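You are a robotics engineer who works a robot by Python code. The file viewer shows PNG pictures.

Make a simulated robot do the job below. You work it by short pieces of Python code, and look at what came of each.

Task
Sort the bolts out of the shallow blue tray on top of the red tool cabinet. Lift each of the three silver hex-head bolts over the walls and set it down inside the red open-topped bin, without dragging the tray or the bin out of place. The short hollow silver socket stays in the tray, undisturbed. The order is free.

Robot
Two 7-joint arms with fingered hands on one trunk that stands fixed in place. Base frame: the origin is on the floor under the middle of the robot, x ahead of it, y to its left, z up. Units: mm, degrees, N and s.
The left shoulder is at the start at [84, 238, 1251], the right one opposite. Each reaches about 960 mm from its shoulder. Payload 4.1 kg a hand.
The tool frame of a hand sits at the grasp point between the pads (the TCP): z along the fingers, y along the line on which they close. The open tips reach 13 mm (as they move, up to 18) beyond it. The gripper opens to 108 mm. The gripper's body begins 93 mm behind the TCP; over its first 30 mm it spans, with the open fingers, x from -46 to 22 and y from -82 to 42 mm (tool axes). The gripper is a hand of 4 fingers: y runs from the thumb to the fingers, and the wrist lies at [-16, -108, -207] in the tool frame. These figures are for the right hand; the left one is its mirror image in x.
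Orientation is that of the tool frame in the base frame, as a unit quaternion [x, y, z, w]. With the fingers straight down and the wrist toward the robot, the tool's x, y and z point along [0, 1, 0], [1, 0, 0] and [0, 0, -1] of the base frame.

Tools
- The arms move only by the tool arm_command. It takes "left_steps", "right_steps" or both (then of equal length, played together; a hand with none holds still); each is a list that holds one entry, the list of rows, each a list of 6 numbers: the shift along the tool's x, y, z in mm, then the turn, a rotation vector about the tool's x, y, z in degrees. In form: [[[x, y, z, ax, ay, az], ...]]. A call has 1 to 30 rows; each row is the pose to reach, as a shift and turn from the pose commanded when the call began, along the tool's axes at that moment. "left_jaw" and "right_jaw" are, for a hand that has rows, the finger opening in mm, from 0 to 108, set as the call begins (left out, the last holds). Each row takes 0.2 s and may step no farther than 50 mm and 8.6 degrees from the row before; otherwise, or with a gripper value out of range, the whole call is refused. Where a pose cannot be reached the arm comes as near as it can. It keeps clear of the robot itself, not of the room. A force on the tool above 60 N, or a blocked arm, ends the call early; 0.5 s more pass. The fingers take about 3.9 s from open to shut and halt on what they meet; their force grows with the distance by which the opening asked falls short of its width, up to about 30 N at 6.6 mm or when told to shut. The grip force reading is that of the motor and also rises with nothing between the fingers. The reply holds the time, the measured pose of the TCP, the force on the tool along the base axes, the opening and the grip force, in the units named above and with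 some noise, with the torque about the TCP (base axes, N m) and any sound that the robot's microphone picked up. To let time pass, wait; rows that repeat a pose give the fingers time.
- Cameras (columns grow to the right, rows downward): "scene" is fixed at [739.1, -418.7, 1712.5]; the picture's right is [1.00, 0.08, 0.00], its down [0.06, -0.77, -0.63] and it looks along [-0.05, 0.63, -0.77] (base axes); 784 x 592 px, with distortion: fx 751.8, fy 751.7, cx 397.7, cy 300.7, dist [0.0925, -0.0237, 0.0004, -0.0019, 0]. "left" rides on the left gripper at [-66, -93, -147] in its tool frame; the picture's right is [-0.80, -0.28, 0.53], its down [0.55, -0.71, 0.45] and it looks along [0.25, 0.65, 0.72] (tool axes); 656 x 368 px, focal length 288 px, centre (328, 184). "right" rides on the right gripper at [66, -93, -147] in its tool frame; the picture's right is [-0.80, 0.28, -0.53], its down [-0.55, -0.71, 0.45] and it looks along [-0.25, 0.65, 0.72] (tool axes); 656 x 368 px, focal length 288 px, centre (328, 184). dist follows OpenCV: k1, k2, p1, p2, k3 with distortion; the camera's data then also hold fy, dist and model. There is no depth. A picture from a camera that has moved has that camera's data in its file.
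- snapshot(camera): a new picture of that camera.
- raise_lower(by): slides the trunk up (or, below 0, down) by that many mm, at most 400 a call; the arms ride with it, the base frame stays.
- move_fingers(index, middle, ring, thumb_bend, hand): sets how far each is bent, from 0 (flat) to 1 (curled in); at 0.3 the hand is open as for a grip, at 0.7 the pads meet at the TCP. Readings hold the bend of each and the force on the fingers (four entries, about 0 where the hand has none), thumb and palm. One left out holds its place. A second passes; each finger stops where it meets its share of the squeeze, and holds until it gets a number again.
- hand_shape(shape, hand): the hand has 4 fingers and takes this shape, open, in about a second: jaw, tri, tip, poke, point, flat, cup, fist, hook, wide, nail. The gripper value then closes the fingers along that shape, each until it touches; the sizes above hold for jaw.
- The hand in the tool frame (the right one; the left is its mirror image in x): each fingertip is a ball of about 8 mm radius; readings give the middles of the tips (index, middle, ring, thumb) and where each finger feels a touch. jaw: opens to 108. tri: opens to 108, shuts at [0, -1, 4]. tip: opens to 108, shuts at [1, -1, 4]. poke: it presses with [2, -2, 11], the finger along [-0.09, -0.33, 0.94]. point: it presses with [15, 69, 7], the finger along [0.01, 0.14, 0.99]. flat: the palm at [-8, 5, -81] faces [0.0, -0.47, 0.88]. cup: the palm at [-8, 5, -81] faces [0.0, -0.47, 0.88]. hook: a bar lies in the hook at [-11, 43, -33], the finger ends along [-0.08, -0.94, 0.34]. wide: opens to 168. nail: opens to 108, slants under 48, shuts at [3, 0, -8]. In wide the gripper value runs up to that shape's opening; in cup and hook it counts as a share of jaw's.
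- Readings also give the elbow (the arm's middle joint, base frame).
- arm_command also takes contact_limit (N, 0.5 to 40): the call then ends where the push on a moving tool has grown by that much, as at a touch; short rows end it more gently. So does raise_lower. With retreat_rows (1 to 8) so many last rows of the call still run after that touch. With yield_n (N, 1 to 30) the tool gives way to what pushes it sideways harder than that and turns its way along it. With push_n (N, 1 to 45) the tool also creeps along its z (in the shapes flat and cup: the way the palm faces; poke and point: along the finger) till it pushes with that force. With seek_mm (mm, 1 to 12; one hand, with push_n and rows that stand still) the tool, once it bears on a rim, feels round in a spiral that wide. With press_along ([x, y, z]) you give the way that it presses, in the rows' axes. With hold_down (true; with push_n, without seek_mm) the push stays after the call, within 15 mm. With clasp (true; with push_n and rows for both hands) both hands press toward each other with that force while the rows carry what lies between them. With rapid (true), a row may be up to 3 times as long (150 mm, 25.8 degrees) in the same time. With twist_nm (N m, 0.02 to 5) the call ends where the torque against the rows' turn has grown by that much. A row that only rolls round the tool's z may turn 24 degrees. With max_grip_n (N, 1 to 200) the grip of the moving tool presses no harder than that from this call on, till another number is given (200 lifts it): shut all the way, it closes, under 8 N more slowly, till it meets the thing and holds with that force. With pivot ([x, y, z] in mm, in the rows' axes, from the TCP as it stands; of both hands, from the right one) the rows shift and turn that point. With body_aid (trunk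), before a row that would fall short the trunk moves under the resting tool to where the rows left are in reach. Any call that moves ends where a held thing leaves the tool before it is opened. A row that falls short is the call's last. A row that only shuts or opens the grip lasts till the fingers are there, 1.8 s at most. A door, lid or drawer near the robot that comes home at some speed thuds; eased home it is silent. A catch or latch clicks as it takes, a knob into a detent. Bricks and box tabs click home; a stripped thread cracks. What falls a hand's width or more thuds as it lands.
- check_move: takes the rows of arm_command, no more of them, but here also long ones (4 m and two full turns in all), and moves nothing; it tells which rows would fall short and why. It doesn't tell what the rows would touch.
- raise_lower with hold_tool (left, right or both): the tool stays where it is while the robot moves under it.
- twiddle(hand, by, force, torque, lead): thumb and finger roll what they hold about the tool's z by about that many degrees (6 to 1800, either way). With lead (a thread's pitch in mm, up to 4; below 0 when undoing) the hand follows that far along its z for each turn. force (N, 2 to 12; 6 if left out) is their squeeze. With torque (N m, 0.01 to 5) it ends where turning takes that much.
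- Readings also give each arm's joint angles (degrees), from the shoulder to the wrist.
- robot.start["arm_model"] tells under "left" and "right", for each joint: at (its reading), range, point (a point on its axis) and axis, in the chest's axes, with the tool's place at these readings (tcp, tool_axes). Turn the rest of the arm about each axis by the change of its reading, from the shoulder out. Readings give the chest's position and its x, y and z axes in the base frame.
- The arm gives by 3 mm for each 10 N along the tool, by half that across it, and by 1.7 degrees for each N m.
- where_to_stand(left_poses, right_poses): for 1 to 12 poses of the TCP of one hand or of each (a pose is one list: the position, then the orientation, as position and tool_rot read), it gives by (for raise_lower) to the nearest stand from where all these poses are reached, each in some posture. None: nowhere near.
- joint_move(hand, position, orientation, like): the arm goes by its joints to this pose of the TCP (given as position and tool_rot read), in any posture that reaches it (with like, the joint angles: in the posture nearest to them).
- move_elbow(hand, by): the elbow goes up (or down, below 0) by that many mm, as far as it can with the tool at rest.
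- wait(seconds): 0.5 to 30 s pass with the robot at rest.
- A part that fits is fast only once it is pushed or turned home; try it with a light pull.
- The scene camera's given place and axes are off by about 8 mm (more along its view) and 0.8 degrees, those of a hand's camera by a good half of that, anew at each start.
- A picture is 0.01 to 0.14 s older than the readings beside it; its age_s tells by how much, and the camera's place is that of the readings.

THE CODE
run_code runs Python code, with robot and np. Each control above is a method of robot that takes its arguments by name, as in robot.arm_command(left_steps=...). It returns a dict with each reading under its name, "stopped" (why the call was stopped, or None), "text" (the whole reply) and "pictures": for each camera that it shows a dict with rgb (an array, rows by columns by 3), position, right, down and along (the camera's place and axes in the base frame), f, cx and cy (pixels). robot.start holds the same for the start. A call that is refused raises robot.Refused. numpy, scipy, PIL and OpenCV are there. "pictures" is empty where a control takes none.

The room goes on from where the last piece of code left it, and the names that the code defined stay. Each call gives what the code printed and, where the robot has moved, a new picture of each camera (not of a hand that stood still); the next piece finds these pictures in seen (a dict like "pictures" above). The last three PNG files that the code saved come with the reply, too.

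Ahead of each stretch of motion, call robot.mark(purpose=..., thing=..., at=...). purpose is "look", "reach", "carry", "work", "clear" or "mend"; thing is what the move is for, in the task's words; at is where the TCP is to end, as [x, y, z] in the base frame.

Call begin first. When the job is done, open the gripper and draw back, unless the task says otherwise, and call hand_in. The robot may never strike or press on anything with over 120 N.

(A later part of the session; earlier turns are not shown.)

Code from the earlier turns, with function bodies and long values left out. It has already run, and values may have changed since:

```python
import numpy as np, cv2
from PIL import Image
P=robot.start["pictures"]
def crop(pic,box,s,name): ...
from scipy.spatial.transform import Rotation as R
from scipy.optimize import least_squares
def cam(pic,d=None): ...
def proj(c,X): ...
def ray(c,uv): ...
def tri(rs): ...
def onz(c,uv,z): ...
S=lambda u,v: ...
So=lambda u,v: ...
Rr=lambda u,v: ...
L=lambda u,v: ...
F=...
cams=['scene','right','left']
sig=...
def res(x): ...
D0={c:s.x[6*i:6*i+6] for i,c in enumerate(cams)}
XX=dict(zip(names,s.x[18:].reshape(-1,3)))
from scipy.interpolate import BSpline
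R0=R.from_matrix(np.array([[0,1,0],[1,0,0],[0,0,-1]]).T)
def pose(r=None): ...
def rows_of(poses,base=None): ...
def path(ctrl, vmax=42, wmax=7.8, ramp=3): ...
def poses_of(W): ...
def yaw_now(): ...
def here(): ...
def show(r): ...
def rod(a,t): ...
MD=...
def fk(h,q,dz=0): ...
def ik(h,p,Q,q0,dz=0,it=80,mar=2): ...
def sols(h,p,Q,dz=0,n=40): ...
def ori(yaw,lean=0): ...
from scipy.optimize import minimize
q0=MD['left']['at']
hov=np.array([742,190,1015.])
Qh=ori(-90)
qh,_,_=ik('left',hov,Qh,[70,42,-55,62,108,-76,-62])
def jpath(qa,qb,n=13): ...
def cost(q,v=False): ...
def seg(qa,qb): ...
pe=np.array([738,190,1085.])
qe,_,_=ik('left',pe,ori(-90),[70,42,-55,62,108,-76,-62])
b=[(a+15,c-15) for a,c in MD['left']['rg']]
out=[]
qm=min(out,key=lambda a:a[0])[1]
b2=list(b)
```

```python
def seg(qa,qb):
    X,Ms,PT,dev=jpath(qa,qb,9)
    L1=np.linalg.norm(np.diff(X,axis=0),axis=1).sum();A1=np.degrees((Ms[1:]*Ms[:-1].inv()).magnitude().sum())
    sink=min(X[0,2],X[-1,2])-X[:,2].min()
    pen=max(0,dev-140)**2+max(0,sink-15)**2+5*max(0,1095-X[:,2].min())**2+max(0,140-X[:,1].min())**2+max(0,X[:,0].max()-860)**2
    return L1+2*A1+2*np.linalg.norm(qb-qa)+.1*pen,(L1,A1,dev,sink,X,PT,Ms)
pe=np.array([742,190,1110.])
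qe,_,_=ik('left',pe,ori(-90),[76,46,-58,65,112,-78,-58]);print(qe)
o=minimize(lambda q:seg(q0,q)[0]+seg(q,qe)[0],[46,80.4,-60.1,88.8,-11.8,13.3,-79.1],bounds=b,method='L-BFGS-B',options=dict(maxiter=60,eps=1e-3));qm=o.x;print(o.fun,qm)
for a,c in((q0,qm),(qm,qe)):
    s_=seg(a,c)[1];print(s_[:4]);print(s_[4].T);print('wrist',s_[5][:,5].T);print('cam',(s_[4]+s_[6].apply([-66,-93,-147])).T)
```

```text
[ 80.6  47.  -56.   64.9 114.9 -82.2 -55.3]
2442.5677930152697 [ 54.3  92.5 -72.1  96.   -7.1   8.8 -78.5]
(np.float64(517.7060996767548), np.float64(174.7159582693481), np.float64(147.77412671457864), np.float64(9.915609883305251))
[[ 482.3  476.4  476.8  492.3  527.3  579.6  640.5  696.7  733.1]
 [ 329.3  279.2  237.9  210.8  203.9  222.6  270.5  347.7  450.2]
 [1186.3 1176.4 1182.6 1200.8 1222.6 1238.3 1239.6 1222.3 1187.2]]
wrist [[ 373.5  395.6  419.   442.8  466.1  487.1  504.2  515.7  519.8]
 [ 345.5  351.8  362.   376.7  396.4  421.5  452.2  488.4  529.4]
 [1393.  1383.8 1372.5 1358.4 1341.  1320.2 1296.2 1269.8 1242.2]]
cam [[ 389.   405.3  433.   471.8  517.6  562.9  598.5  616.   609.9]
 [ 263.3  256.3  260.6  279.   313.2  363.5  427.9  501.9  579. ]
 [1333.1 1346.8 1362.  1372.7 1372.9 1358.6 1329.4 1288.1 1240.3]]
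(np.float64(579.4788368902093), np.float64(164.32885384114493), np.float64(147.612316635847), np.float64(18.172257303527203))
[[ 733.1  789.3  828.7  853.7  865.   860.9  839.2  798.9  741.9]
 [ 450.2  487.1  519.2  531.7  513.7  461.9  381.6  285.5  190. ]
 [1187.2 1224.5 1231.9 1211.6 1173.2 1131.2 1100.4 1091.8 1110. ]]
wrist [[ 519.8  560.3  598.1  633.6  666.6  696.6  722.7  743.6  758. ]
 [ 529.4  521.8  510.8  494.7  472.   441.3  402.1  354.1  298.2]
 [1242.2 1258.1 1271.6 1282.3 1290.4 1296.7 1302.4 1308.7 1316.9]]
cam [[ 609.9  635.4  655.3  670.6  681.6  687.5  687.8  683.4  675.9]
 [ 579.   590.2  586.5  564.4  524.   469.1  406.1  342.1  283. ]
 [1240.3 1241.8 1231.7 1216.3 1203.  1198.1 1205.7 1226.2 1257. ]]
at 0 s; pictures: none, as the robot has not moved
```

```python
robot.mark(purpose="reach",thing="first silver hex-head bolt",at=[742,190,970])
last=robot.hand_shape(shape="nail",hand="left"); print(last['left_fingertips'])
xm,Mm,_,_=fk('left',qm)
last=robot.joint_move(hand="left",position=xm.tolist(),orientation=R.from_matrix(Mm).as_quat().tolist(),like=qm.tolist()); show(last)
qa=np.array(last['left_joint angles'])
s_=seg(qa,qe)[1];print(s_[:4])
if last['stopped'] is None and s_[2]<190 and s_[3]<45:
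    last=robot.joint_move(hand="left",position=pe.tolist(),orientation=ori(-90).as_quat().tolist(),like=qe.tolist()); show(last)
```

```text
[[-1.4, 59.7, 3.8], [10.5, -3.4, -46.4], [26.9, -7.6, -57.2], [7.5, -60.8, 2.0]]
stopped None
clock 4.1
left_position [733.4, 451.3, 1187.6]
left_tool_rot [0.341, -0.512, 0.666, -0.423]
left_force [0.3, 0.4, -0.7]
left_moment [0.0, 0.01, 0.04]
left_width 104.1
left_gripper_force 0.0
left_finger forces [0.0, 0.1, 0.0, 0.1, 0.1, 0.1]
left_fingertips [[-1.4, 59.7, 3.8], [10.3, -3.8, -51.0], [27.1, -8.1, -59.4], [7.5, -60.8, 2.0]]
left_joint angles [53.7, 93.3, -71.5, 97.5, -5.7, 8.3, -80.0]
left_elbow [192.7, 604.0, 1302.4]
chest position [4.1, 1.0, 1245.2]
(np.float64(578.8640035433258), np.float64(163.82441152526295), np.float64(150.01734852621698), np.float64(18.21126574969412))
stopped None
clock 7.6
left_position [742.6, 190.1, 1109.7]
left_tool_rot [1.0, 0.0, 0.0, -0.001]
left_force [-0.3, -0.6, 0.0]
left_moment [-0.01, 0.01, 0.03]
left_width 104.1
left_gripper_force 0.1
left_finger forces [0.0, 0.0, 0.1, 0.0, 0.0, 0.1]
left_fingertips [[-1.4, 59.7, 3.8], [10.3, -3.8, -51.0], [27.1, -8.1, -59.4], [7.5, -60.8, 2.0]]
left_joint angles [80.7, 48.5, -57.3, 67.6, 115.7, -80.7, -54.3]
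left_elbow [430.7, 416.0, 1280.8]
chest position [5.6, -0.4, 1249.0]
at 8 s; pictures: scene, left
```

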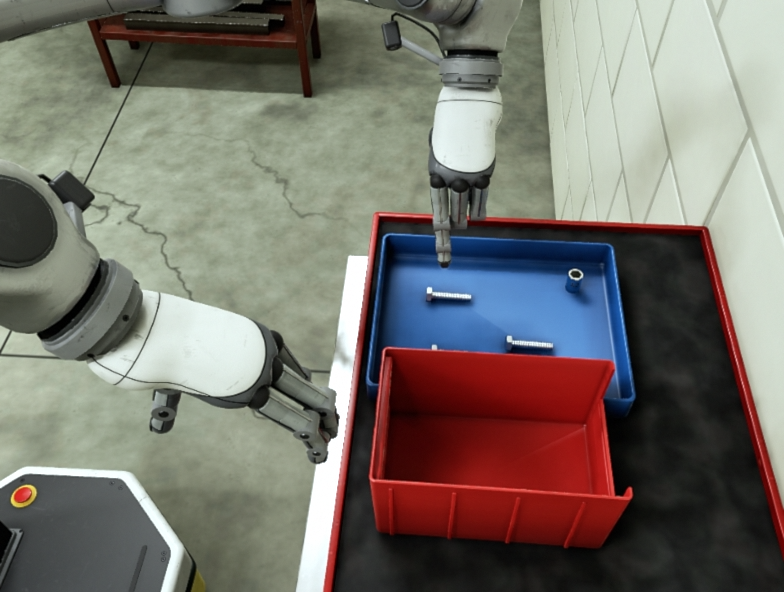

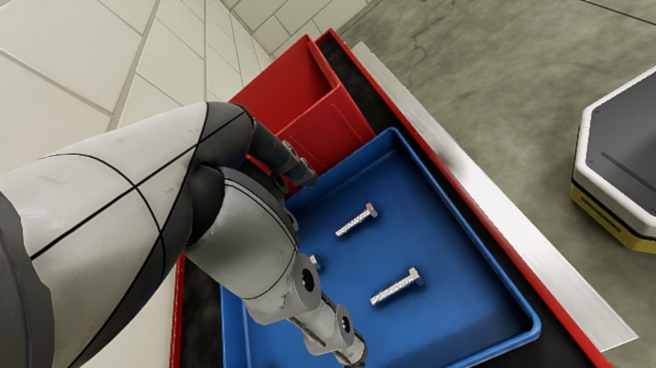

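```python
from PIL import ImageDraw
P1=dict(seen); r1=last
def tips(r):
    p,Q=pose(r); return p+Q.apply(np.array(r['left_fingertips']))
def over(pic,d,box,s,name,pts={}):
    im=Image.fromarray(np.asarray(pic['rgb']).astype(np.uint8)).crop(box)
    im=im.resize((im.width*s,im.height*s),Image.LANCZOS);dr=ImageDraw.Draw(im)
    for n,X in pts.items():
        u,v=(proj(cam(pic,d),np.array(X,float))[0]+.5-box[:2])*s
        dr.ellipse([u-3,v-3,u+3,v+3],outline='lime');dr.text((u+5,v+3),n,fill='yellow')
    im.save(name)
T=tips(last)
over(P1['left'],D0['left'],(260,100,560,368),4,'l.png',{**XX,'i':T[0],'t':T[3]})
over(P1['scene'],D0['scene'],(400,200,520,320),8,'s.png',{**XX,'i':T[0],'t':T[3]})
over(P1['left'],D0['left'],(320,190,440,320),8,'l2.png',XX)
```

```text
at 8 s; pictures: l.png, s.png, l2.png
```

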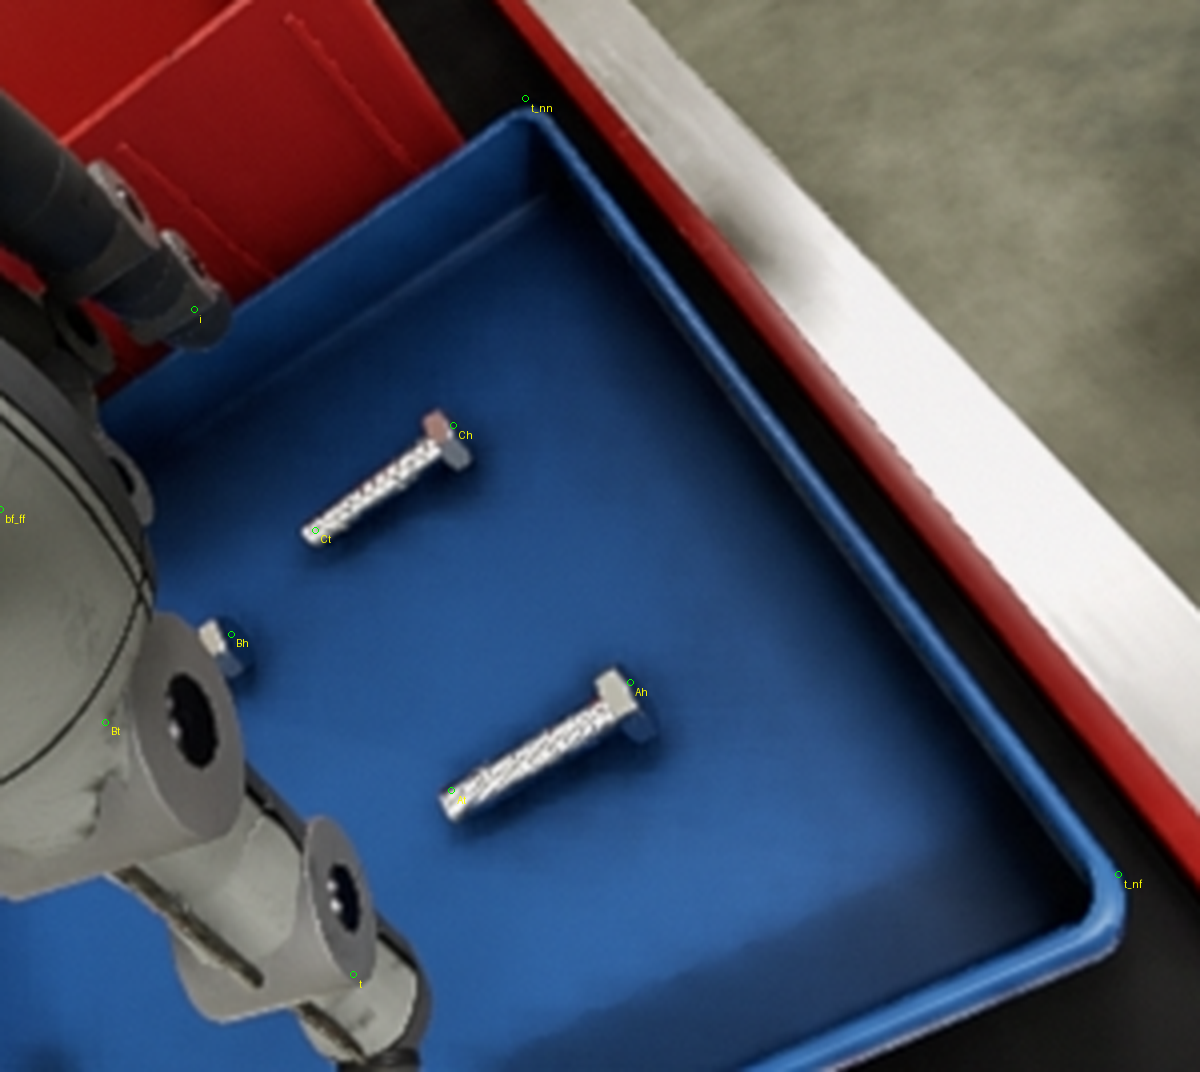

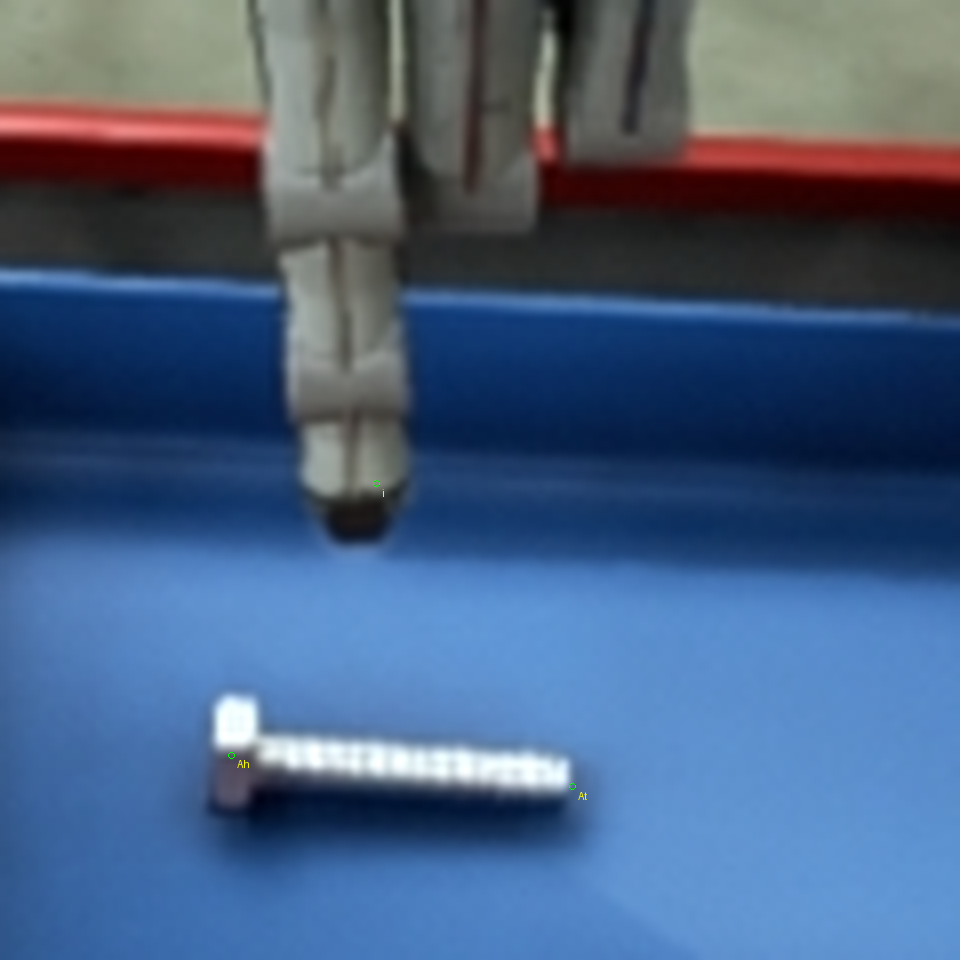

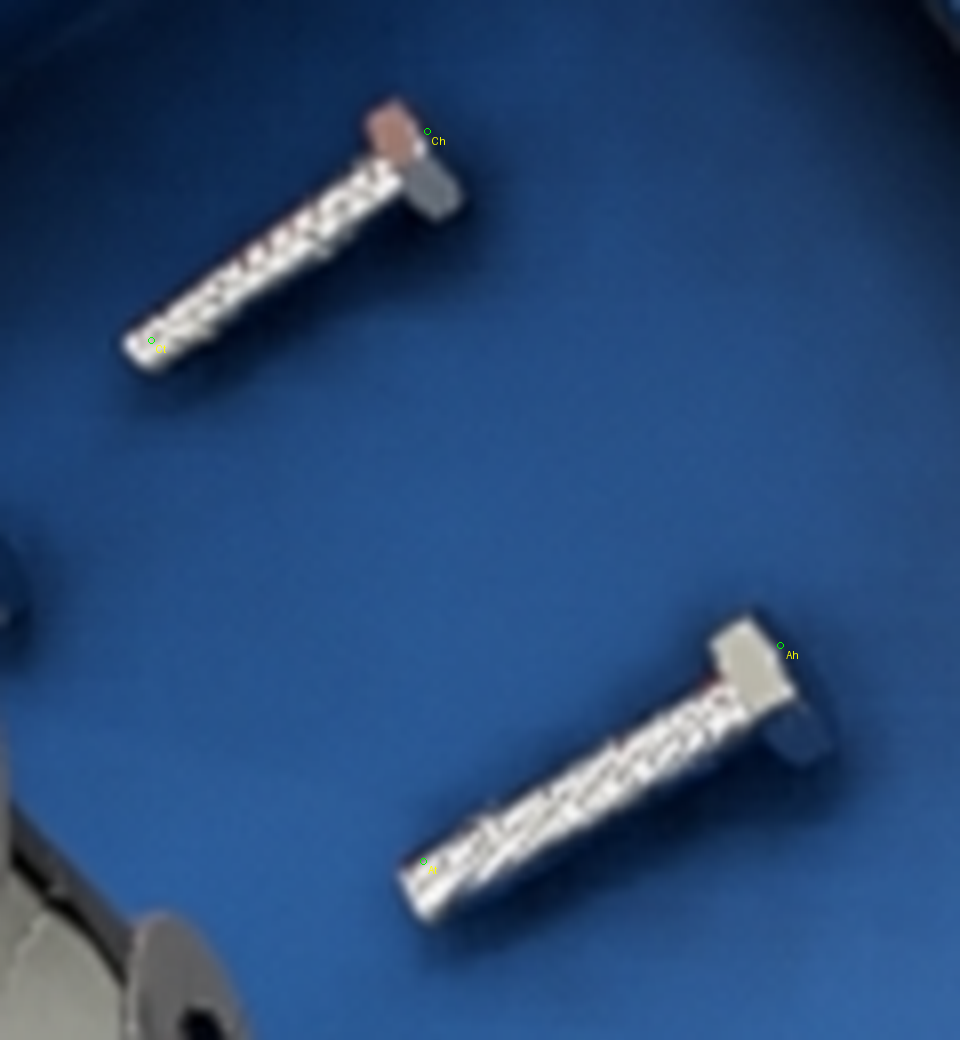

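```python
OBS=[(n,c,P[c],uv,0.8) for n in F for c,uv in F[n]]
def px(box,s,u,v): return (box[0]+u/s-.5,box[1]+v/s-.5)
for n,uv in {'Ah':(770,692),'At':(413,900),'Ch':(414,162),'Ct':(132,360)}.items(): OBS.append((n,'left',P1['left'],px((320,190),8,*uv),0.6))
for n,uv in {'t_nn':(531,112),'t_nf':(1108,925),'Bh':(222,648)}.items(): OBS.append((n,'left',P1['left'],px((260,100),4,*uv),1.2))
KN=[(T[0],'scene',P1['scene'],px((400,200),8,355,482),1.0),(T[0],'left',P1['left'],px((260,100),4,195,315),2.0)]
def ba():
    global D0,XX
    names=list(XX)
    def res(x):
        d={c:x[6*i:6*i+6] for i,c in enumerate(cams)};X=dict(zip(names,x[18:].reshape(-1,3)));r=[];C={}
        for n,c,pic,uv,sg in OBS+KN:
            if id(pic) not in C: C[id(pic)]=cam(pic,d[c])
            r+=list((proj(C[id(pic)],X[n] if isinstance(n,str) else n)[0]-uv)/sg)
        for c in cams: r+=list(d[c]/sig[c])
        return np.array(r)
    s=least_squares(res,np.r_[np.concatenate([D0[c] for c in cams]),np.array([XX[n] for n in names]).ravel()],loss='soft_l1',f_scale=2)
    D0={c:s.x[6*i:6*i+6] for i,c in enumerate(cams)};XX=dict(zip(names,s.x[18:].reshape(-1,3)))
    print(s.cost,D0);print(XX)
ba()
def grip_pt(k): 
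    h,t=XX[k+'h'],XX[k+'t']; return h+(t-h)*0.39
g=grip_pt('A');print(g)
W=path([here(),[g[0]+2,g[1],1005,-90]],vmax=14)
N=len(W); s_=(W[:,2]-here()[2])/(W[-1,2]-here()[2])
Qr=R.from_quat(last['right_tool_rot'])
rr=[[*map(float,Qr.inv().apply(np.array([-70,-130,0])*a)),0,0,0] for a in s_]
print(N,robot.check_move(left_steps=[rows_of(poses_of(W))],right_steps=[rr])['text'])
```

```text
14.980125258917589 {'scene': array([-6.3, -2.3, -2.5, -0.5,  0.1,  0.6]), 'right': array([-0.7, -5. ,  9.8,  0.3, -0.1, -0.2]), 'left': array([ 0.6, -0. , -1.5,  0.2,  0. ,  0. ])}
{'Ah': array([725.6, 190.1, 973. ]), 'At': array([779.7, 190.6, 968.9]), 'Bh': array([825.5, 120.1, 973.7]), 'Bt': array([879.1, 121.3, 969.9]), 'Ch': array([735.3, 100.2, 974. ]), 'Ct': array([789.4, 100.9, 969.5]), 'sock': array([909.7, 220.8, 990.9]), 't_nf': array([664.9, 266.9, 996.6]), 't_nn': array([ 664.3,   33.6, 1000.7]), 't_ff': array([957.1, 268. , 997.3]), 'tf_ff': array([951.1, 260.9, 966.7]), 'b_nf': array([ 684.7,   21.6, 1087.1]), 'b_nn': array([ 684.8, -122.5, 1088.1]), 'b_ff': array([ 913.3,   23.8, 1084.4]), 'bf_ff': array([908.3,  16.5, 967.5]), 'bb_nn': array([ 687.5, -119.9,  965.8]), 'cab': array([644.9, 333.5, 969.4])}
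[746.7 190.3 971.4]
10 every row is in reach
left fingertips at the last pose, as now bent (base frame): [[747.0, 130.0, 1001.0], [758.0, 194.0, 1056.0], [775.0, 198.0, 1064.0], [755.0, 251.0, 1003.0]]
right fingertips at the last pose, as now bent (base frame): [[580.0, -256.0, 1202.0], [581.0, -275.0, 1202.0], [581.0, -293.0, 1206.0], [458.0, -272.0, 1204.0]]
at 8 s; pictures: scene
```

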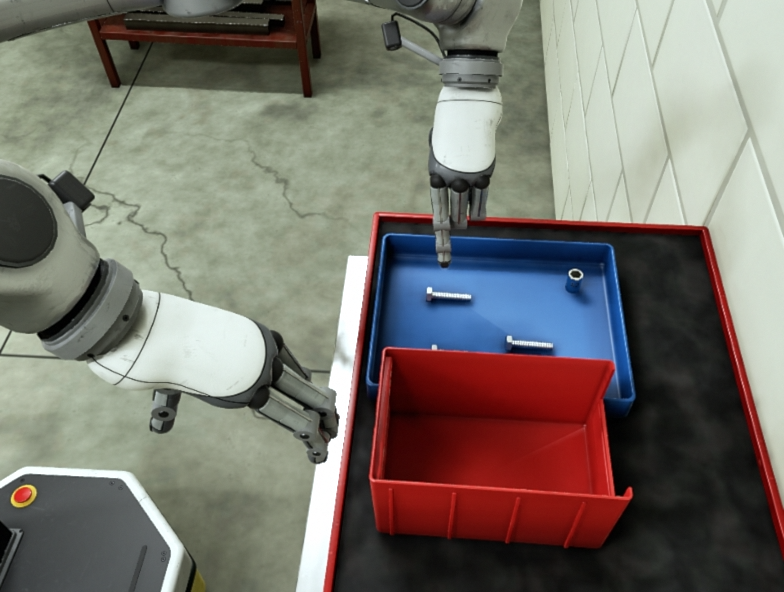

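```python
W=path([here(),[g[0]+2,g[1],995,-90]],vmax=10)
s_=(W[:,2]-here()[2])/(W[-1,2]-here()[2])
rr=[[*map(float,Qr.inv().apply(np.array([-70,-130,0])*a)),0,0,0] for a in s_]
robot.mark(purpose="reach",thing="first silver hex-head bolt",at=[749,190,969])
last=robot.arm_command(left_steps=[rows_of(poses_of(W))],right_steps=[rr],left_jaw=22);show(last)
```

```text
stopped None
clock 11.4
left_position [747.2, 190.2, 996.3]
left_tool_rot [1.0, 0.0, 0.0, -0.002]
left_force [0.2, -0.3, -0.5]
left_moment [0.02, 0.01, -0.01]
left_width 21.9
left_gripper_force 0.0
left_finger forces [0.0, 0.0, 0.0, 0.1, 0.1, 0.0]
left_fingertips [[-1.7, 19.4, -6.5], [10.3, -3.8, -51.0], [27.1, -7.2, -59.8], [-0.2, -18.7, -9.5]]
left_joint angles [73.0, 44.7, -59.3, 65.1, 112.4, -74.2, -60.3]
left_elbow [432.8, 409.6, 1221.4]
chest position [5.3, -0.7, 1245.8]
at 11 s; pictures: scene, right, left
```

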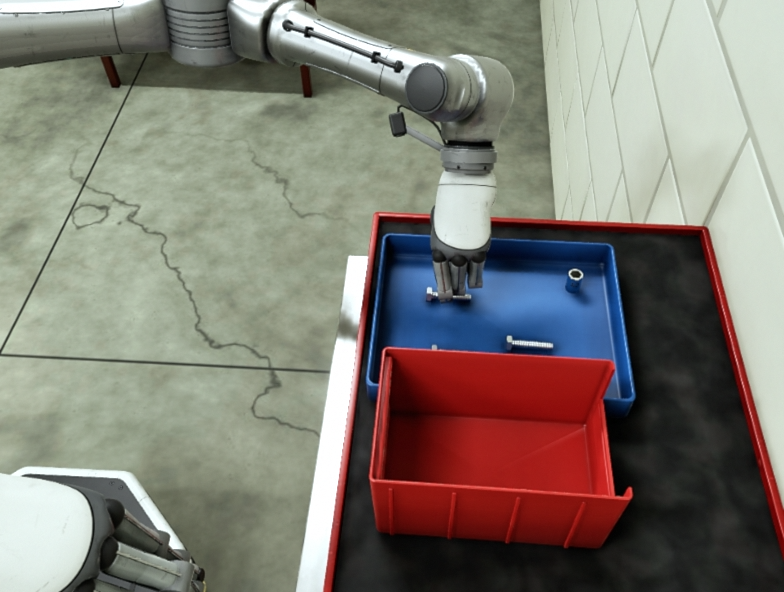

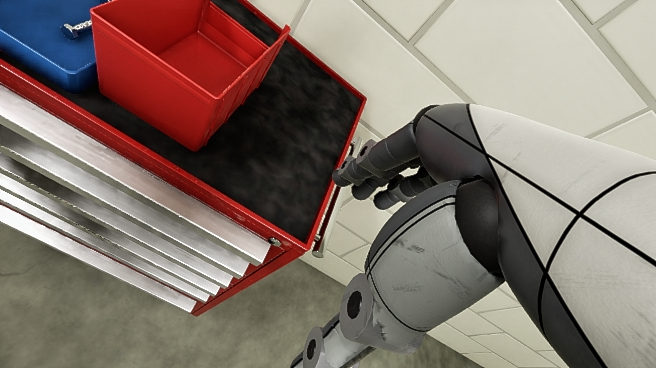

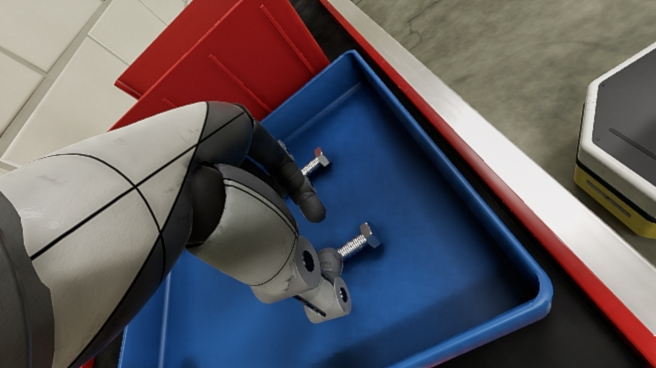

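```python
P2=dict(seen);T2=tips(last)
over(P2['left'],D0['left'],(280,135,410,305),7,'l.png',{**XX,'i':T2[0],'t':T2[3],'g':g})
over(P2['scene'],D0['scene'],(400,220,520,340),8,'s.png',{**XX,'i':T2[0],'t':T2[3]})
```

```text
at 11 s; pictures: l.png, s.png
```

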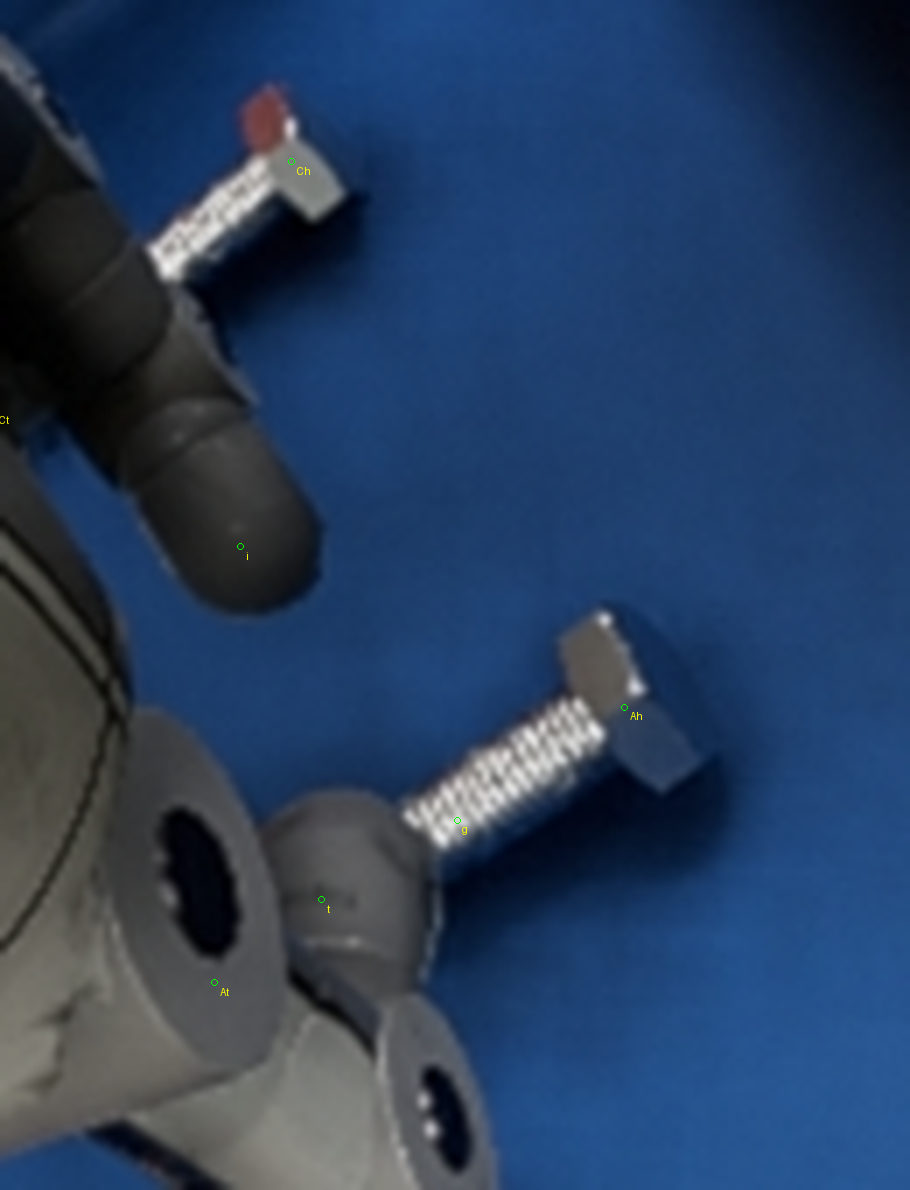

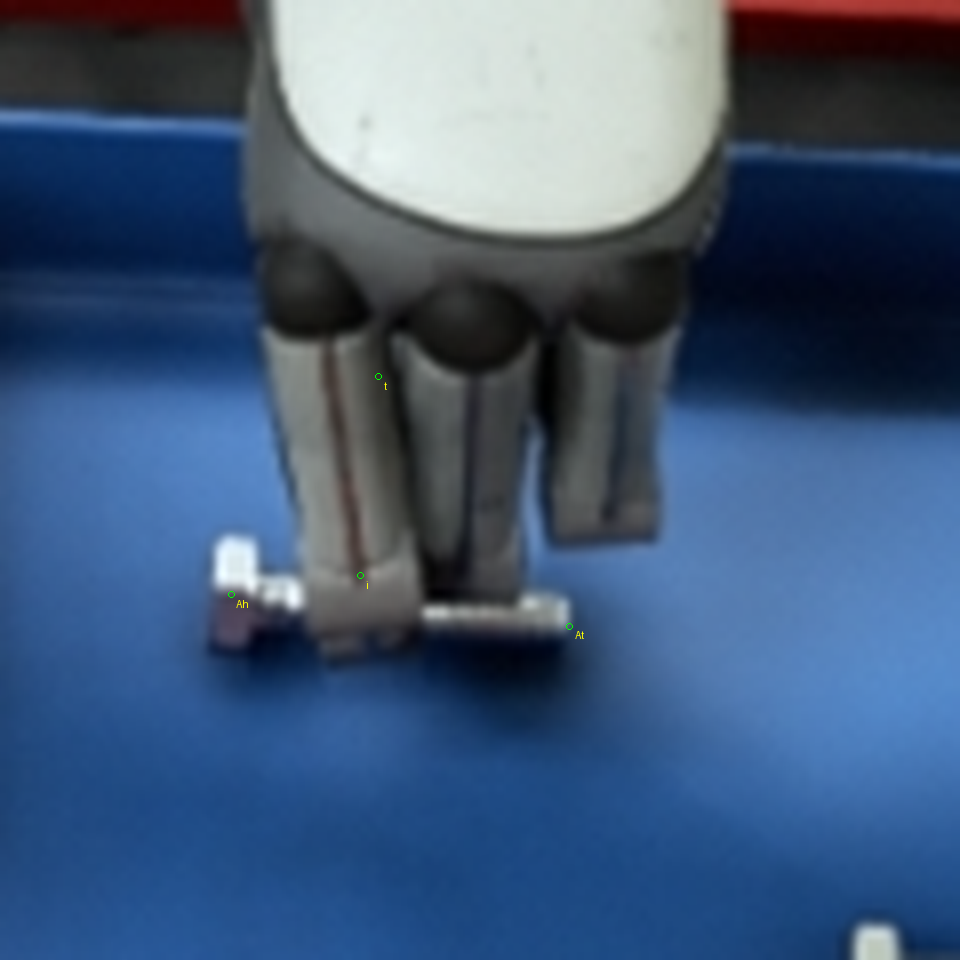

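```python
robot.mark(purpose="reach",thing="first silver hex-head bolt",at=[749,190.3,966])
W=path([here(),[749,190.3,970,-90]],vmax=5,ramp=1)
last=robot.arm_command(left_steps=[rows_of(poses_of(W))],contact_limit=4);print(last['stopped'],last['left_position'],last['left_force'])
Z=[0,0,0,0,0,0]
last=robot.arm_command(left_steps=[[Z]*3],push_n=3);show(last)
```

```text
None [749.2, 189.5, 969.0] [-0.8, 0.6, -0.3]
stopped None
clock 13.9
left_position [750.0, 188.9, 964.8]
left_tool_rot [1.0, 0.001, -0.001, 0.003]
left_force [0.4, 0.4, 0.9]
left_moment [-0.03, 0.03, 0.05]
left_width 21.9
left_gripper_force 0.0
left_finger forces [0.5, 0.0, 0.1, 0.1, 0.0, 0.1]
left_fingertips [[-1.7, 19.4, -6.5], [10.3, -3.8, -51.0], [27.1, -7.2, -59.8], [-0.2, -18.7, -9.5]]
left_joint angles [71.5, 43.1, -60.4, 62.6, 112.6, -72.4, -63.2]
left_elbow [432.5, 398.5, 1209.2]
chest position [5.2, -0.8, 1245.9]
at 14 s; pictures: scene, left
```

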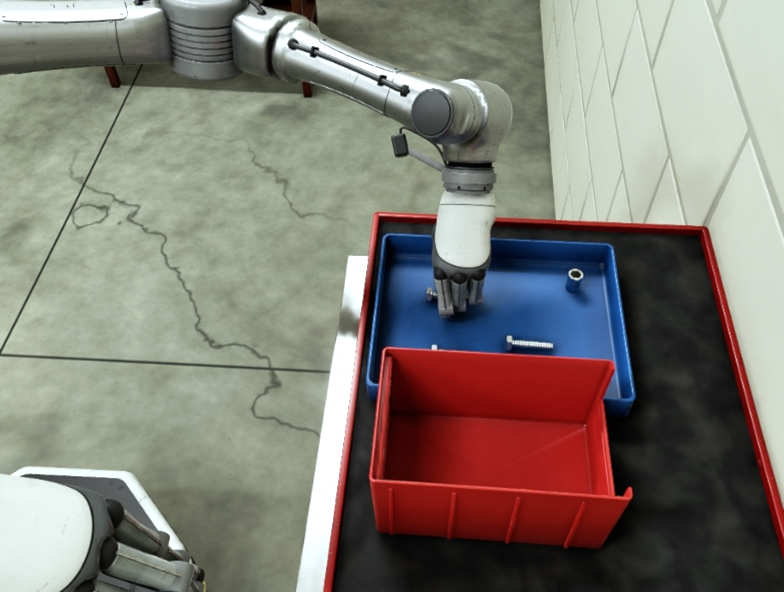

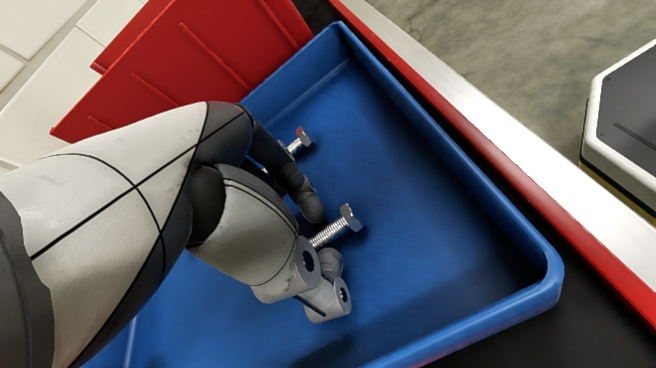

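```python
P3=dict(seen); r3=last
last=robot.arm_command(left_steps=[[Z]],left_jaw=0,max_grip_n=6,push_n=3);show(last);print(last['text'])
```

```text
stopped None
clock 16.1
left_position [750.3, 188.8, 964.4]
left_tool_rot [1.0, 0.001, -0.001, 0.003]
left_force [-1.0, 0.1, 3.1]
left_moment [0.0, 0.02, -0.01]
left_width 4.8
left_gripper_force 5.7
left_finger forces [7.0, 0.0, 0.1, 0.1, 6.2, 0.0]
left_fingertips [[-3.7, 9.5, -7.2], [8.6, -3.7, -62.6], [27.2, -5.7, -70.1], [-1.6, -10.9, -9.1]]
left_joint angles [71.5, 42.8, -60.4, 62.1, 112.6, -72.5, -63.4]
left_elbow [431.8, 396.9, 1207.8]
chest position [5.0, -0.7, 1246.1]
clock: 16.1
left_position: [750.3, 188.8, 964.4]
left_tool_rot: [1.0, 0.001, -0.001, 0.003]
left_force: [-1.0, 0.1, 3.1]
left_moment: [0.0, 0.02, -0.01]
left_width: 4.8
left_gripper_force: 5.7
left_shape: nail
left_bend: [0.73, 1.0, 1.0, 0.29]
left_finger forces: [7.0, 0.0, 0.1, 0.1, 6.2, 0.0]
left_fingertips: [[-3.7, 9.5, -7.2], [8.6, -3.7, -62.6], [27.2, -5.7, -70.1], [-1.6, -10.9, -9.1]]
left_touch: [[-2.9, 4.5, -5.8], -, -, [-1.8, -5.3, -6.7]]
left_joint angles: [71.5, 42.8, -60.4, 62.1, 112.6, -72.5, -63.4]
left_elbow: [431.8, 396.9, 1207.8]
right_position: [517.2, -264.4, 1207.6]
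right_tool_rot: [0.708, 0.707, -0.001, 0.0]
right_force: [-0.4, 0.3, -0.5]
right_moment: [0.01, 0.02, -0.02]
right_width: 107.9
right_gripper_force: 0.1
right_shape: jaw
right_bend: [0.3, 0.3, 0.3, 0.3]
right_finger forces: [0.1, 0.1, 0.0, 0.0, 0.1, 0.1]
right_fingertips: [[9.1, 61.0, 3.9], [-10.6, 61.1, 3.6], [-27.9, 61.5, -0.3], [-7.3, -61.2, 1.3]]
right_joint angles: [66.1, 82.5, -37.1, 142.8, 77.1, -90.7, 75.3]
right_elbow: [264.1, -573.2, 1311.7]
left joints allow a turn about the tool's z of: [20.0, -210.0]
trunk travel left (down, up): [-752.0, 188.0]
chest position: [5.0, -0.7, 1246.1]
chest axes: [[1.0, 0.0, -0.0039], [0.0, 1.0, 0.0007], [0.0039, -0.0007, 1.0]]
at 16 s; pictures: scene, left
```

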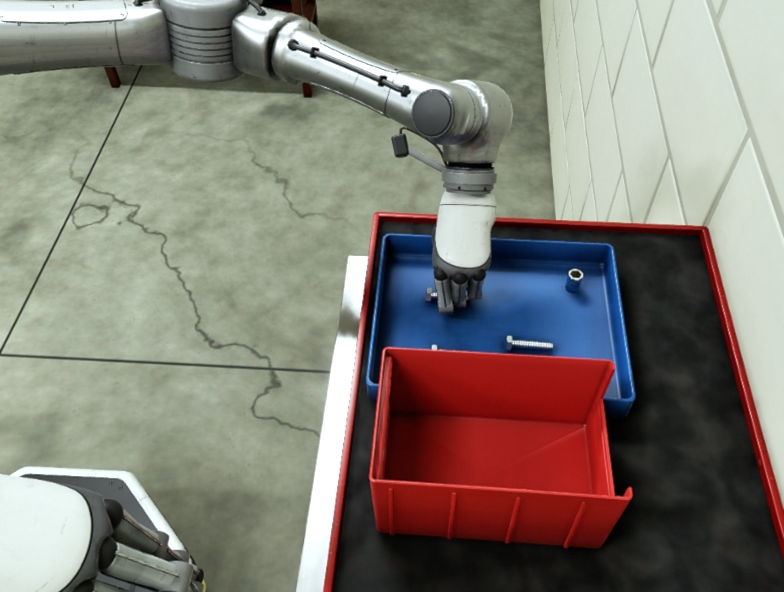

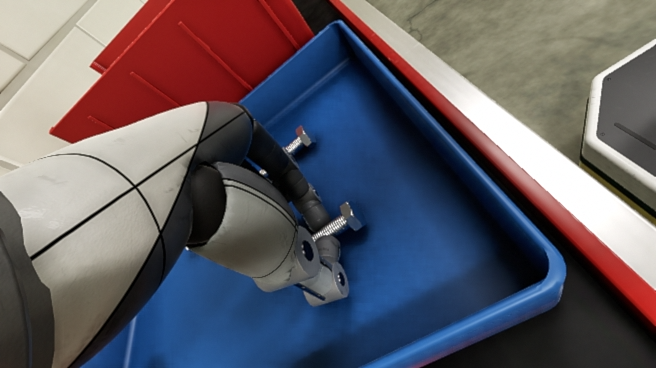

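```python
pc,Mc,_,_=cam(seen['left'],D0['left'])
pts={'c':pc}
for i,(a,b_,c) in enumerate([(a,b_,c) for a in(-1,1) for b_ in(-1,1) for c in (0,-1)]): pts[str(i)]=pc+Mc@np.array([a*21,b_*21,c*23])
p,Q=pose(); pts['w']=p+Q.apply([16,-108,-207])
for nm,v in {'a':[-22,42,-93],'b':[46,42,-93],'e':[46,-82,-123],'f':[-22,-82,-123]}.items(): pts[nm]=p+Q.apply(v)
over(seen['scene'],D0['scene'],(360,100,530,330),5,'s.png',pts)
pc,Mc,_,_=cam(P['right'],D0['right']);pts={'c':pc}
for i,(a,b_,c) in enumerate([(a,b_,c) for a in(-1,1) for b_ in(-1,1) for c in (0,-1)]): pts[str(i)]=pc+Mc@np.array([a*21,b_*21,c*23])
over(P['scene'],D0['scene'],(0,130,150,260),6,'s2.png',pts)
for x,yw in [(850,-10),(840,-10),(830,-10),(850,0),(830,-20)]:
    seq=np.array([[750,189,1130,-90],[790,60,1140,-50],[x,-66,1120,yw],[x,-66,1050,yw],[x,-66,967,yw]],float)
    print(x,yw,robot.check_move(left_steps=[rows_of(poses_of(seq))])['text'].split('\n')[0])
```

```text
850 -10 every row is in reach
840 -10 every row is in reach
830 -10 every row is in reach
850 0 every row is in reach
830 -20 every row is in reach
at 16 s; pictures: scene, s.png, s2.png
```

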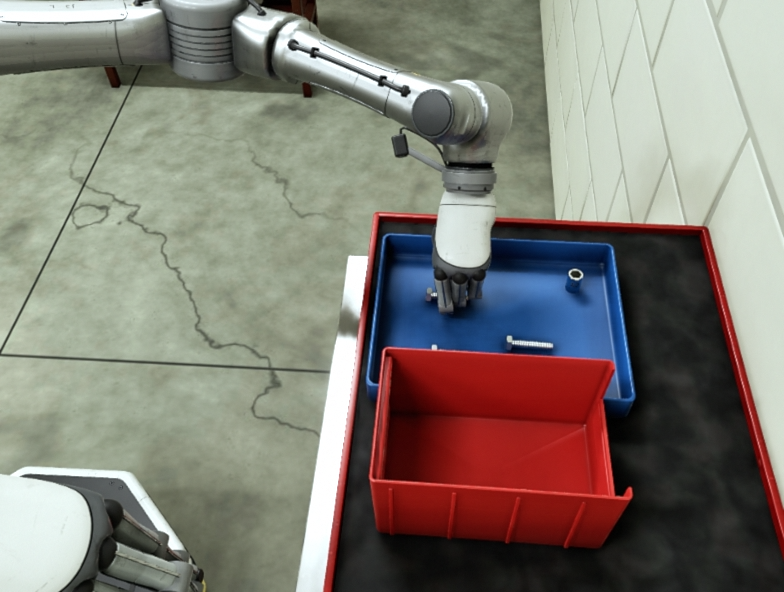

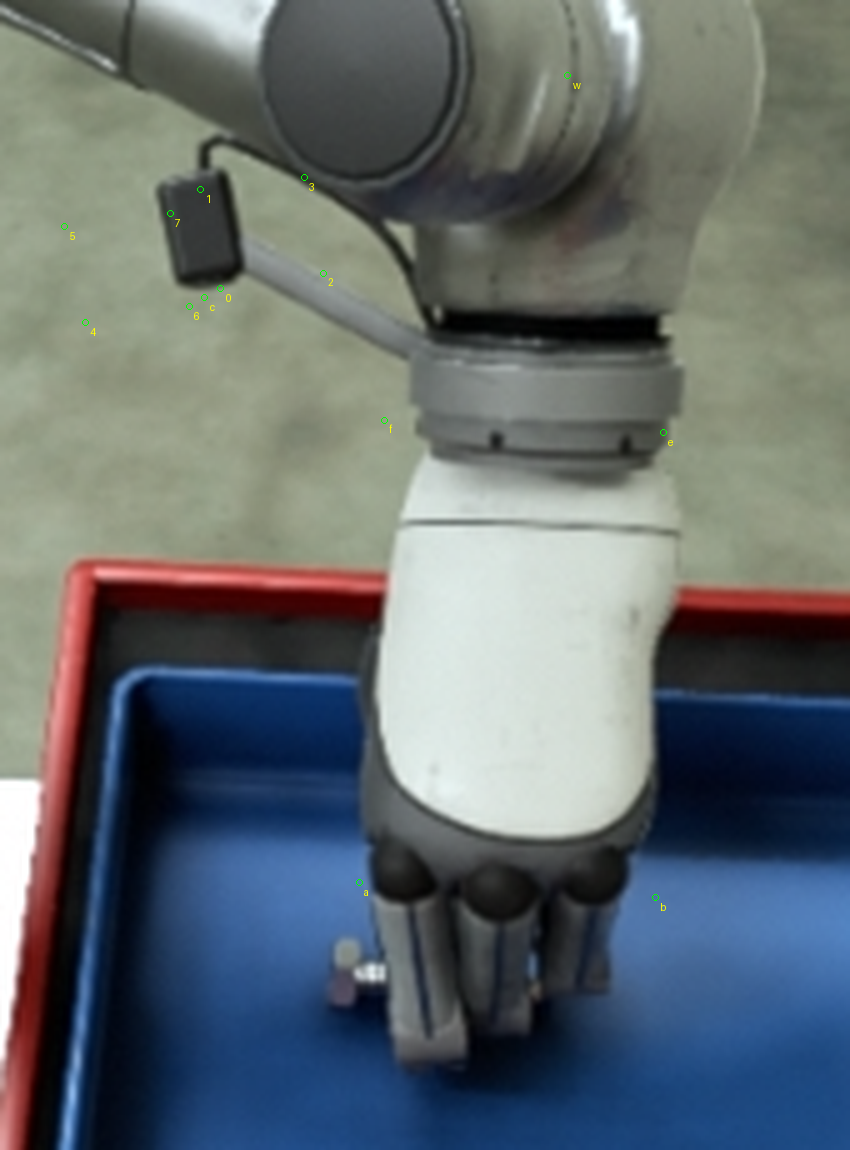

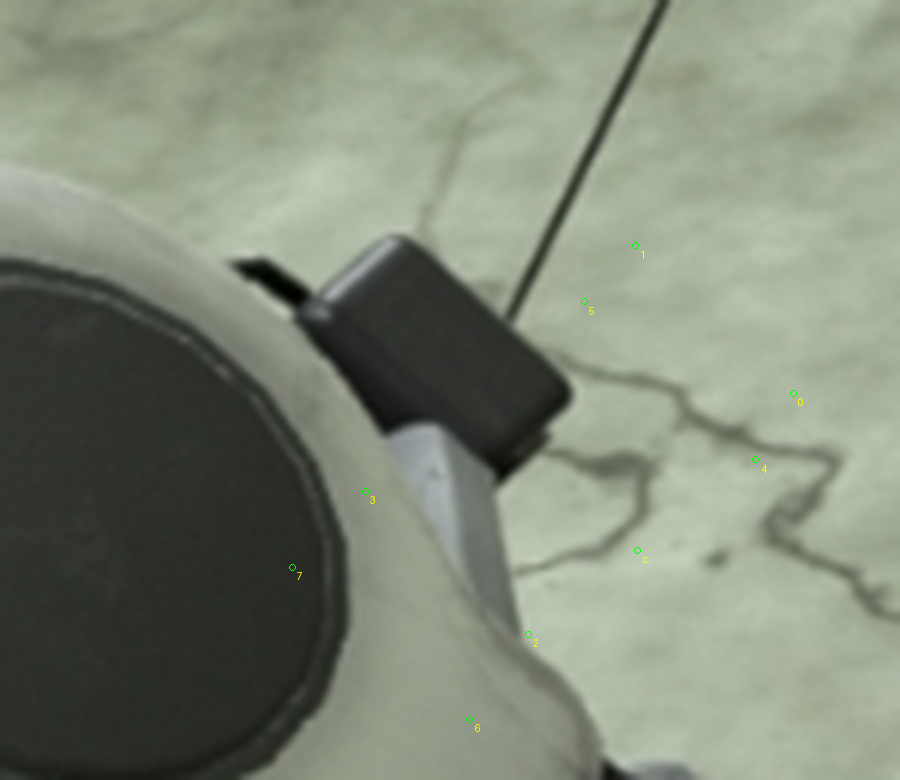

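```python
def ori(yaw,lean=0): return R.from_euler('z',yaw,degrees=True)*R0*R.from_euler('y',lean,degrees=True)
print(ori(-90,20).as_matrix().T.round(2).tolist())
def path(ctrl,vmax=42,wmax=7.8,ramp=3):
    c=np.array([list(a)+[0]*(5-len(a)) for a in ctrl],float);n=len(c);k=min(2,n-1)
    t=np.r_[np.zeros(k),np.linspace(0,1,n-k+1),np.ones(k)]
    Zs=BSpline(t,c,k)(np.linspace(0,1,800))
    d=np.diff(Zs,axis=0); w=np.maximum(np.linalg.norm(d[:,:3],axis=1)/vmax,np.linalg.norm(d[:,3:],axis=1)/wmax)
    s=np.r_[0,np.cumsum(w)];N=2
    while True:
        i=np.arange(N); v=np.minimum(1,np.minimum(i+.8,N-i-.2)/ramp)
        if v.sum()>=s[-1]: break
        N+=1
    u=np.cumsum(v)/v.sum()*s[-1]
    return np.array([np.interp(u,s,Zs[:,j]) for j in range(5)]).T
def poses_of(W): return [(w[:3],ori(*w[3:])) for w in W]
h=here()
W=path([h,[h[0],h[1],1040,-90],[h[0]+10,h[1]-20,1150,-75],[848,-66,1150,-15],[850,-66,1070,-10],[850,-66,992,-10]],vmax=34,ramp=4)
print(len(W));print(W)
ck=robot.check_move(left_steps=[rows_of(poses_of(W))])['text'];print(ck)
if ck.startswith('every row'):
    robot.mark(purpose="carry",thing="first silver hex-head bolt into the red bin",at=[850,-66,968])
    last=robot.arm_command(left_steps=[rows_of(poses_of(W))]);show(last);print(last.get('left_touch'))
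```

```text
[[0.94, 0.0, 0.34], [0.0, -1.0, 0.0], [0.34, 0.0, -0.94]]
21
[[ 750.3  188.8  970.8  -89.9    0. ]
 [ 750.4  188.6  985.3  -89.8    0. ]
 [ 750.7  187.9 1007.8  -89.3    0. ]
 [ 751.7  186.  1038.3  -87.9    0. ]
 [ 753.4  182.6 1070.3  -85.4    0. ]
 [ 756.1  177.1 1101.9  -81.4    0. ]
 [ 763.4  159.1 1126.4  -74.7    0. ]
 [ 772.8  134.7 1139.1  -67.3    0. ]
 [ 782.9  108.2 1145.8  -59.9    0. ]
 [ 793.3   80.4 1149.   -52.5    0. ]
 [ 804.    51.8 1150.   -45.1    0. ]
 [ 814.7   23.1 1149.3  -37.7    0. ]
 [ 825.4   -5.2 1146.9  -30.3    0. ]
 [ 835.8  -32.7 1141.3  -23.     0. ]
 [ 845.7  -58.2 1127.9  -15.6    0. ]
 [ 849.3  -66.  1098.2  -11.9    0. ]
 [ 849.7  -66.  1066.   -10.7    0. ]
 [ 849.9  -66.  1035.5  -10.2    0. ]
 [ 850.   -66.  1012.9  -10.     0. ]
 [ 850.   -66.   998.4  -10.     0. ]
 [ 850.   -66.   992.   -10.     0. ]]
every row is in reach
left fingertips at the last pose, as now bent (base frame): [[858.0, -70.0, 999.0], [846.0, -56.0, 1054.0], [848.0, -38.0, 1062.0], [838.0, -65.0, 1001.0]]
stopped None
clock 21.5
left_position [850.2, -64.5, 994.0]
left_tool_rot [0.767, 0.642, 0.001, 0.0]
left_force [0.5, 0.4, -0.7]
left_moment [0.02, 0.01, 0.02]
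left_width 4.7
left_gripper_force 6.0
left_finger forces [4.5, 0.0, 0.0, 0.0, 4.6, 0.0]
left_fingertips [[-3.7, 9.5, -7.2], [8.3, -3.0, -62.8], [27.5, -4.1, -71.2], [-2.3, -9.8, -8.8]]
left_joint angles [88.4, 13.7, -87.5, 50.7, 65.8, -52.5, 56.9]
left_elbow [473.9, 184.0, 1238.1]
chest position [5.8, -2.0, 1244.9]
[[-3.0, 4.8, -6.1], None, None, [-2.1, -4.1, -6.4]]
at 22 s; pictures: scene, left
```

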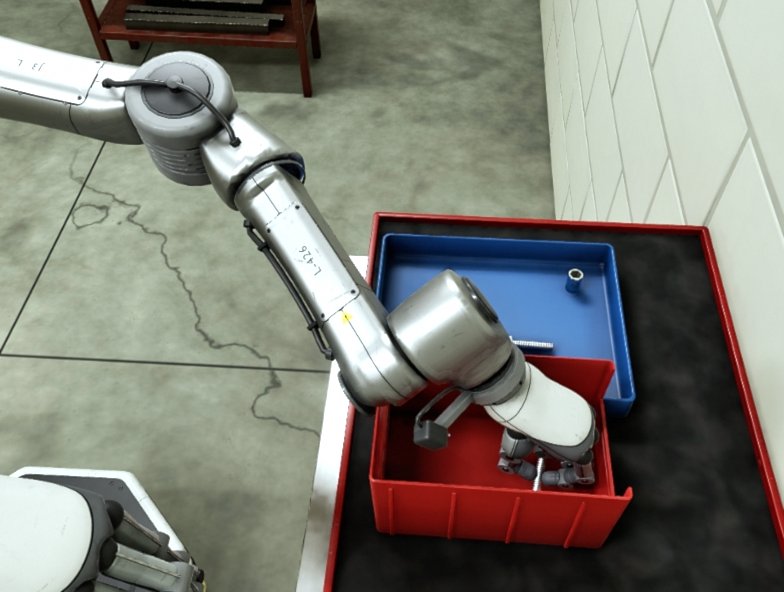

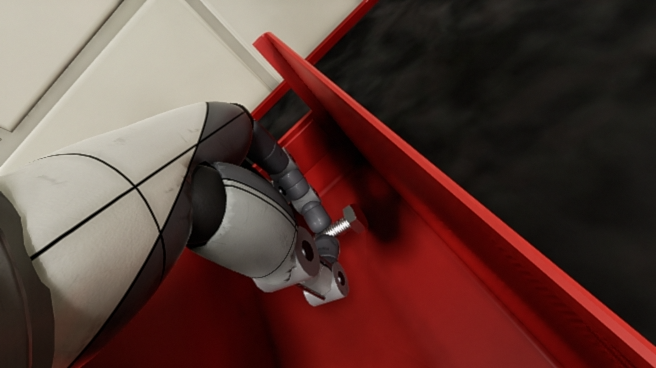

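```python
x,M,pts_,axs=fk('left',last['left_joint angles']);off=pose()[0]-x;print(off,pts_+off,axs[4:].round(2).tolist())
pts={'j%d'%(i+1):pts_[i]+off for i in range(3,7)}
for d in(-120,-90,-60,-30,30,60,90,120): pts[str(d)]=pts_[5]+off+axs[5]*d
print(pts)
over(seen['scene'],D0['scene'],(300,240,650,560),3,'s.png',{**pts,**{k:v for k,v in XX.items() if k[0]=='b'}})
```

```text
[ 5.7 -1.1 -4.3] [[  75.1  164.1 1241.3]
 [  96.9  231.4 1261.5]
 [ 211.5  225.7 1256.4]
 [ 477.   181.9 1236.5]
 [ 564.5  117.7 1217. ]
 [ 745.   -29.9 1200.2]
 [ 778.   -35.7 1156.5]] [[-0.59, 0.78, 0.22], [-0.75, -0.42, -0.51], [-0.6, 0.1, 0.79]]
{'j4': array([ 477. ,  181.9, 1236.5]), 'j5': array([ 564.5,  117.7, 1217. ]), 'j6': array([ 745. ,  -29.9, 1200.2]), 'j7': array([ 778. ,  -35.7, 1156.5]), '-120': array([ 835.1,   20.3, 1261.5]), '-90': array([ 812.6,    7.8, 1246.2]), '-60': array([ 790.1,   -4.8, 1230.9]), '-30': array([ 767.5,  -17.4, 1215.6]), '30': array([ 722.5,  -42.5, 1184.9]), '60': array([ 699.9,  -55.1, 1169.6]), '90': array([ 677.4,  -67.6, 1154.3]), '120': array([ 654.9,  -80.2, 1139. ])}
at 22 s; pictures: s.png
```

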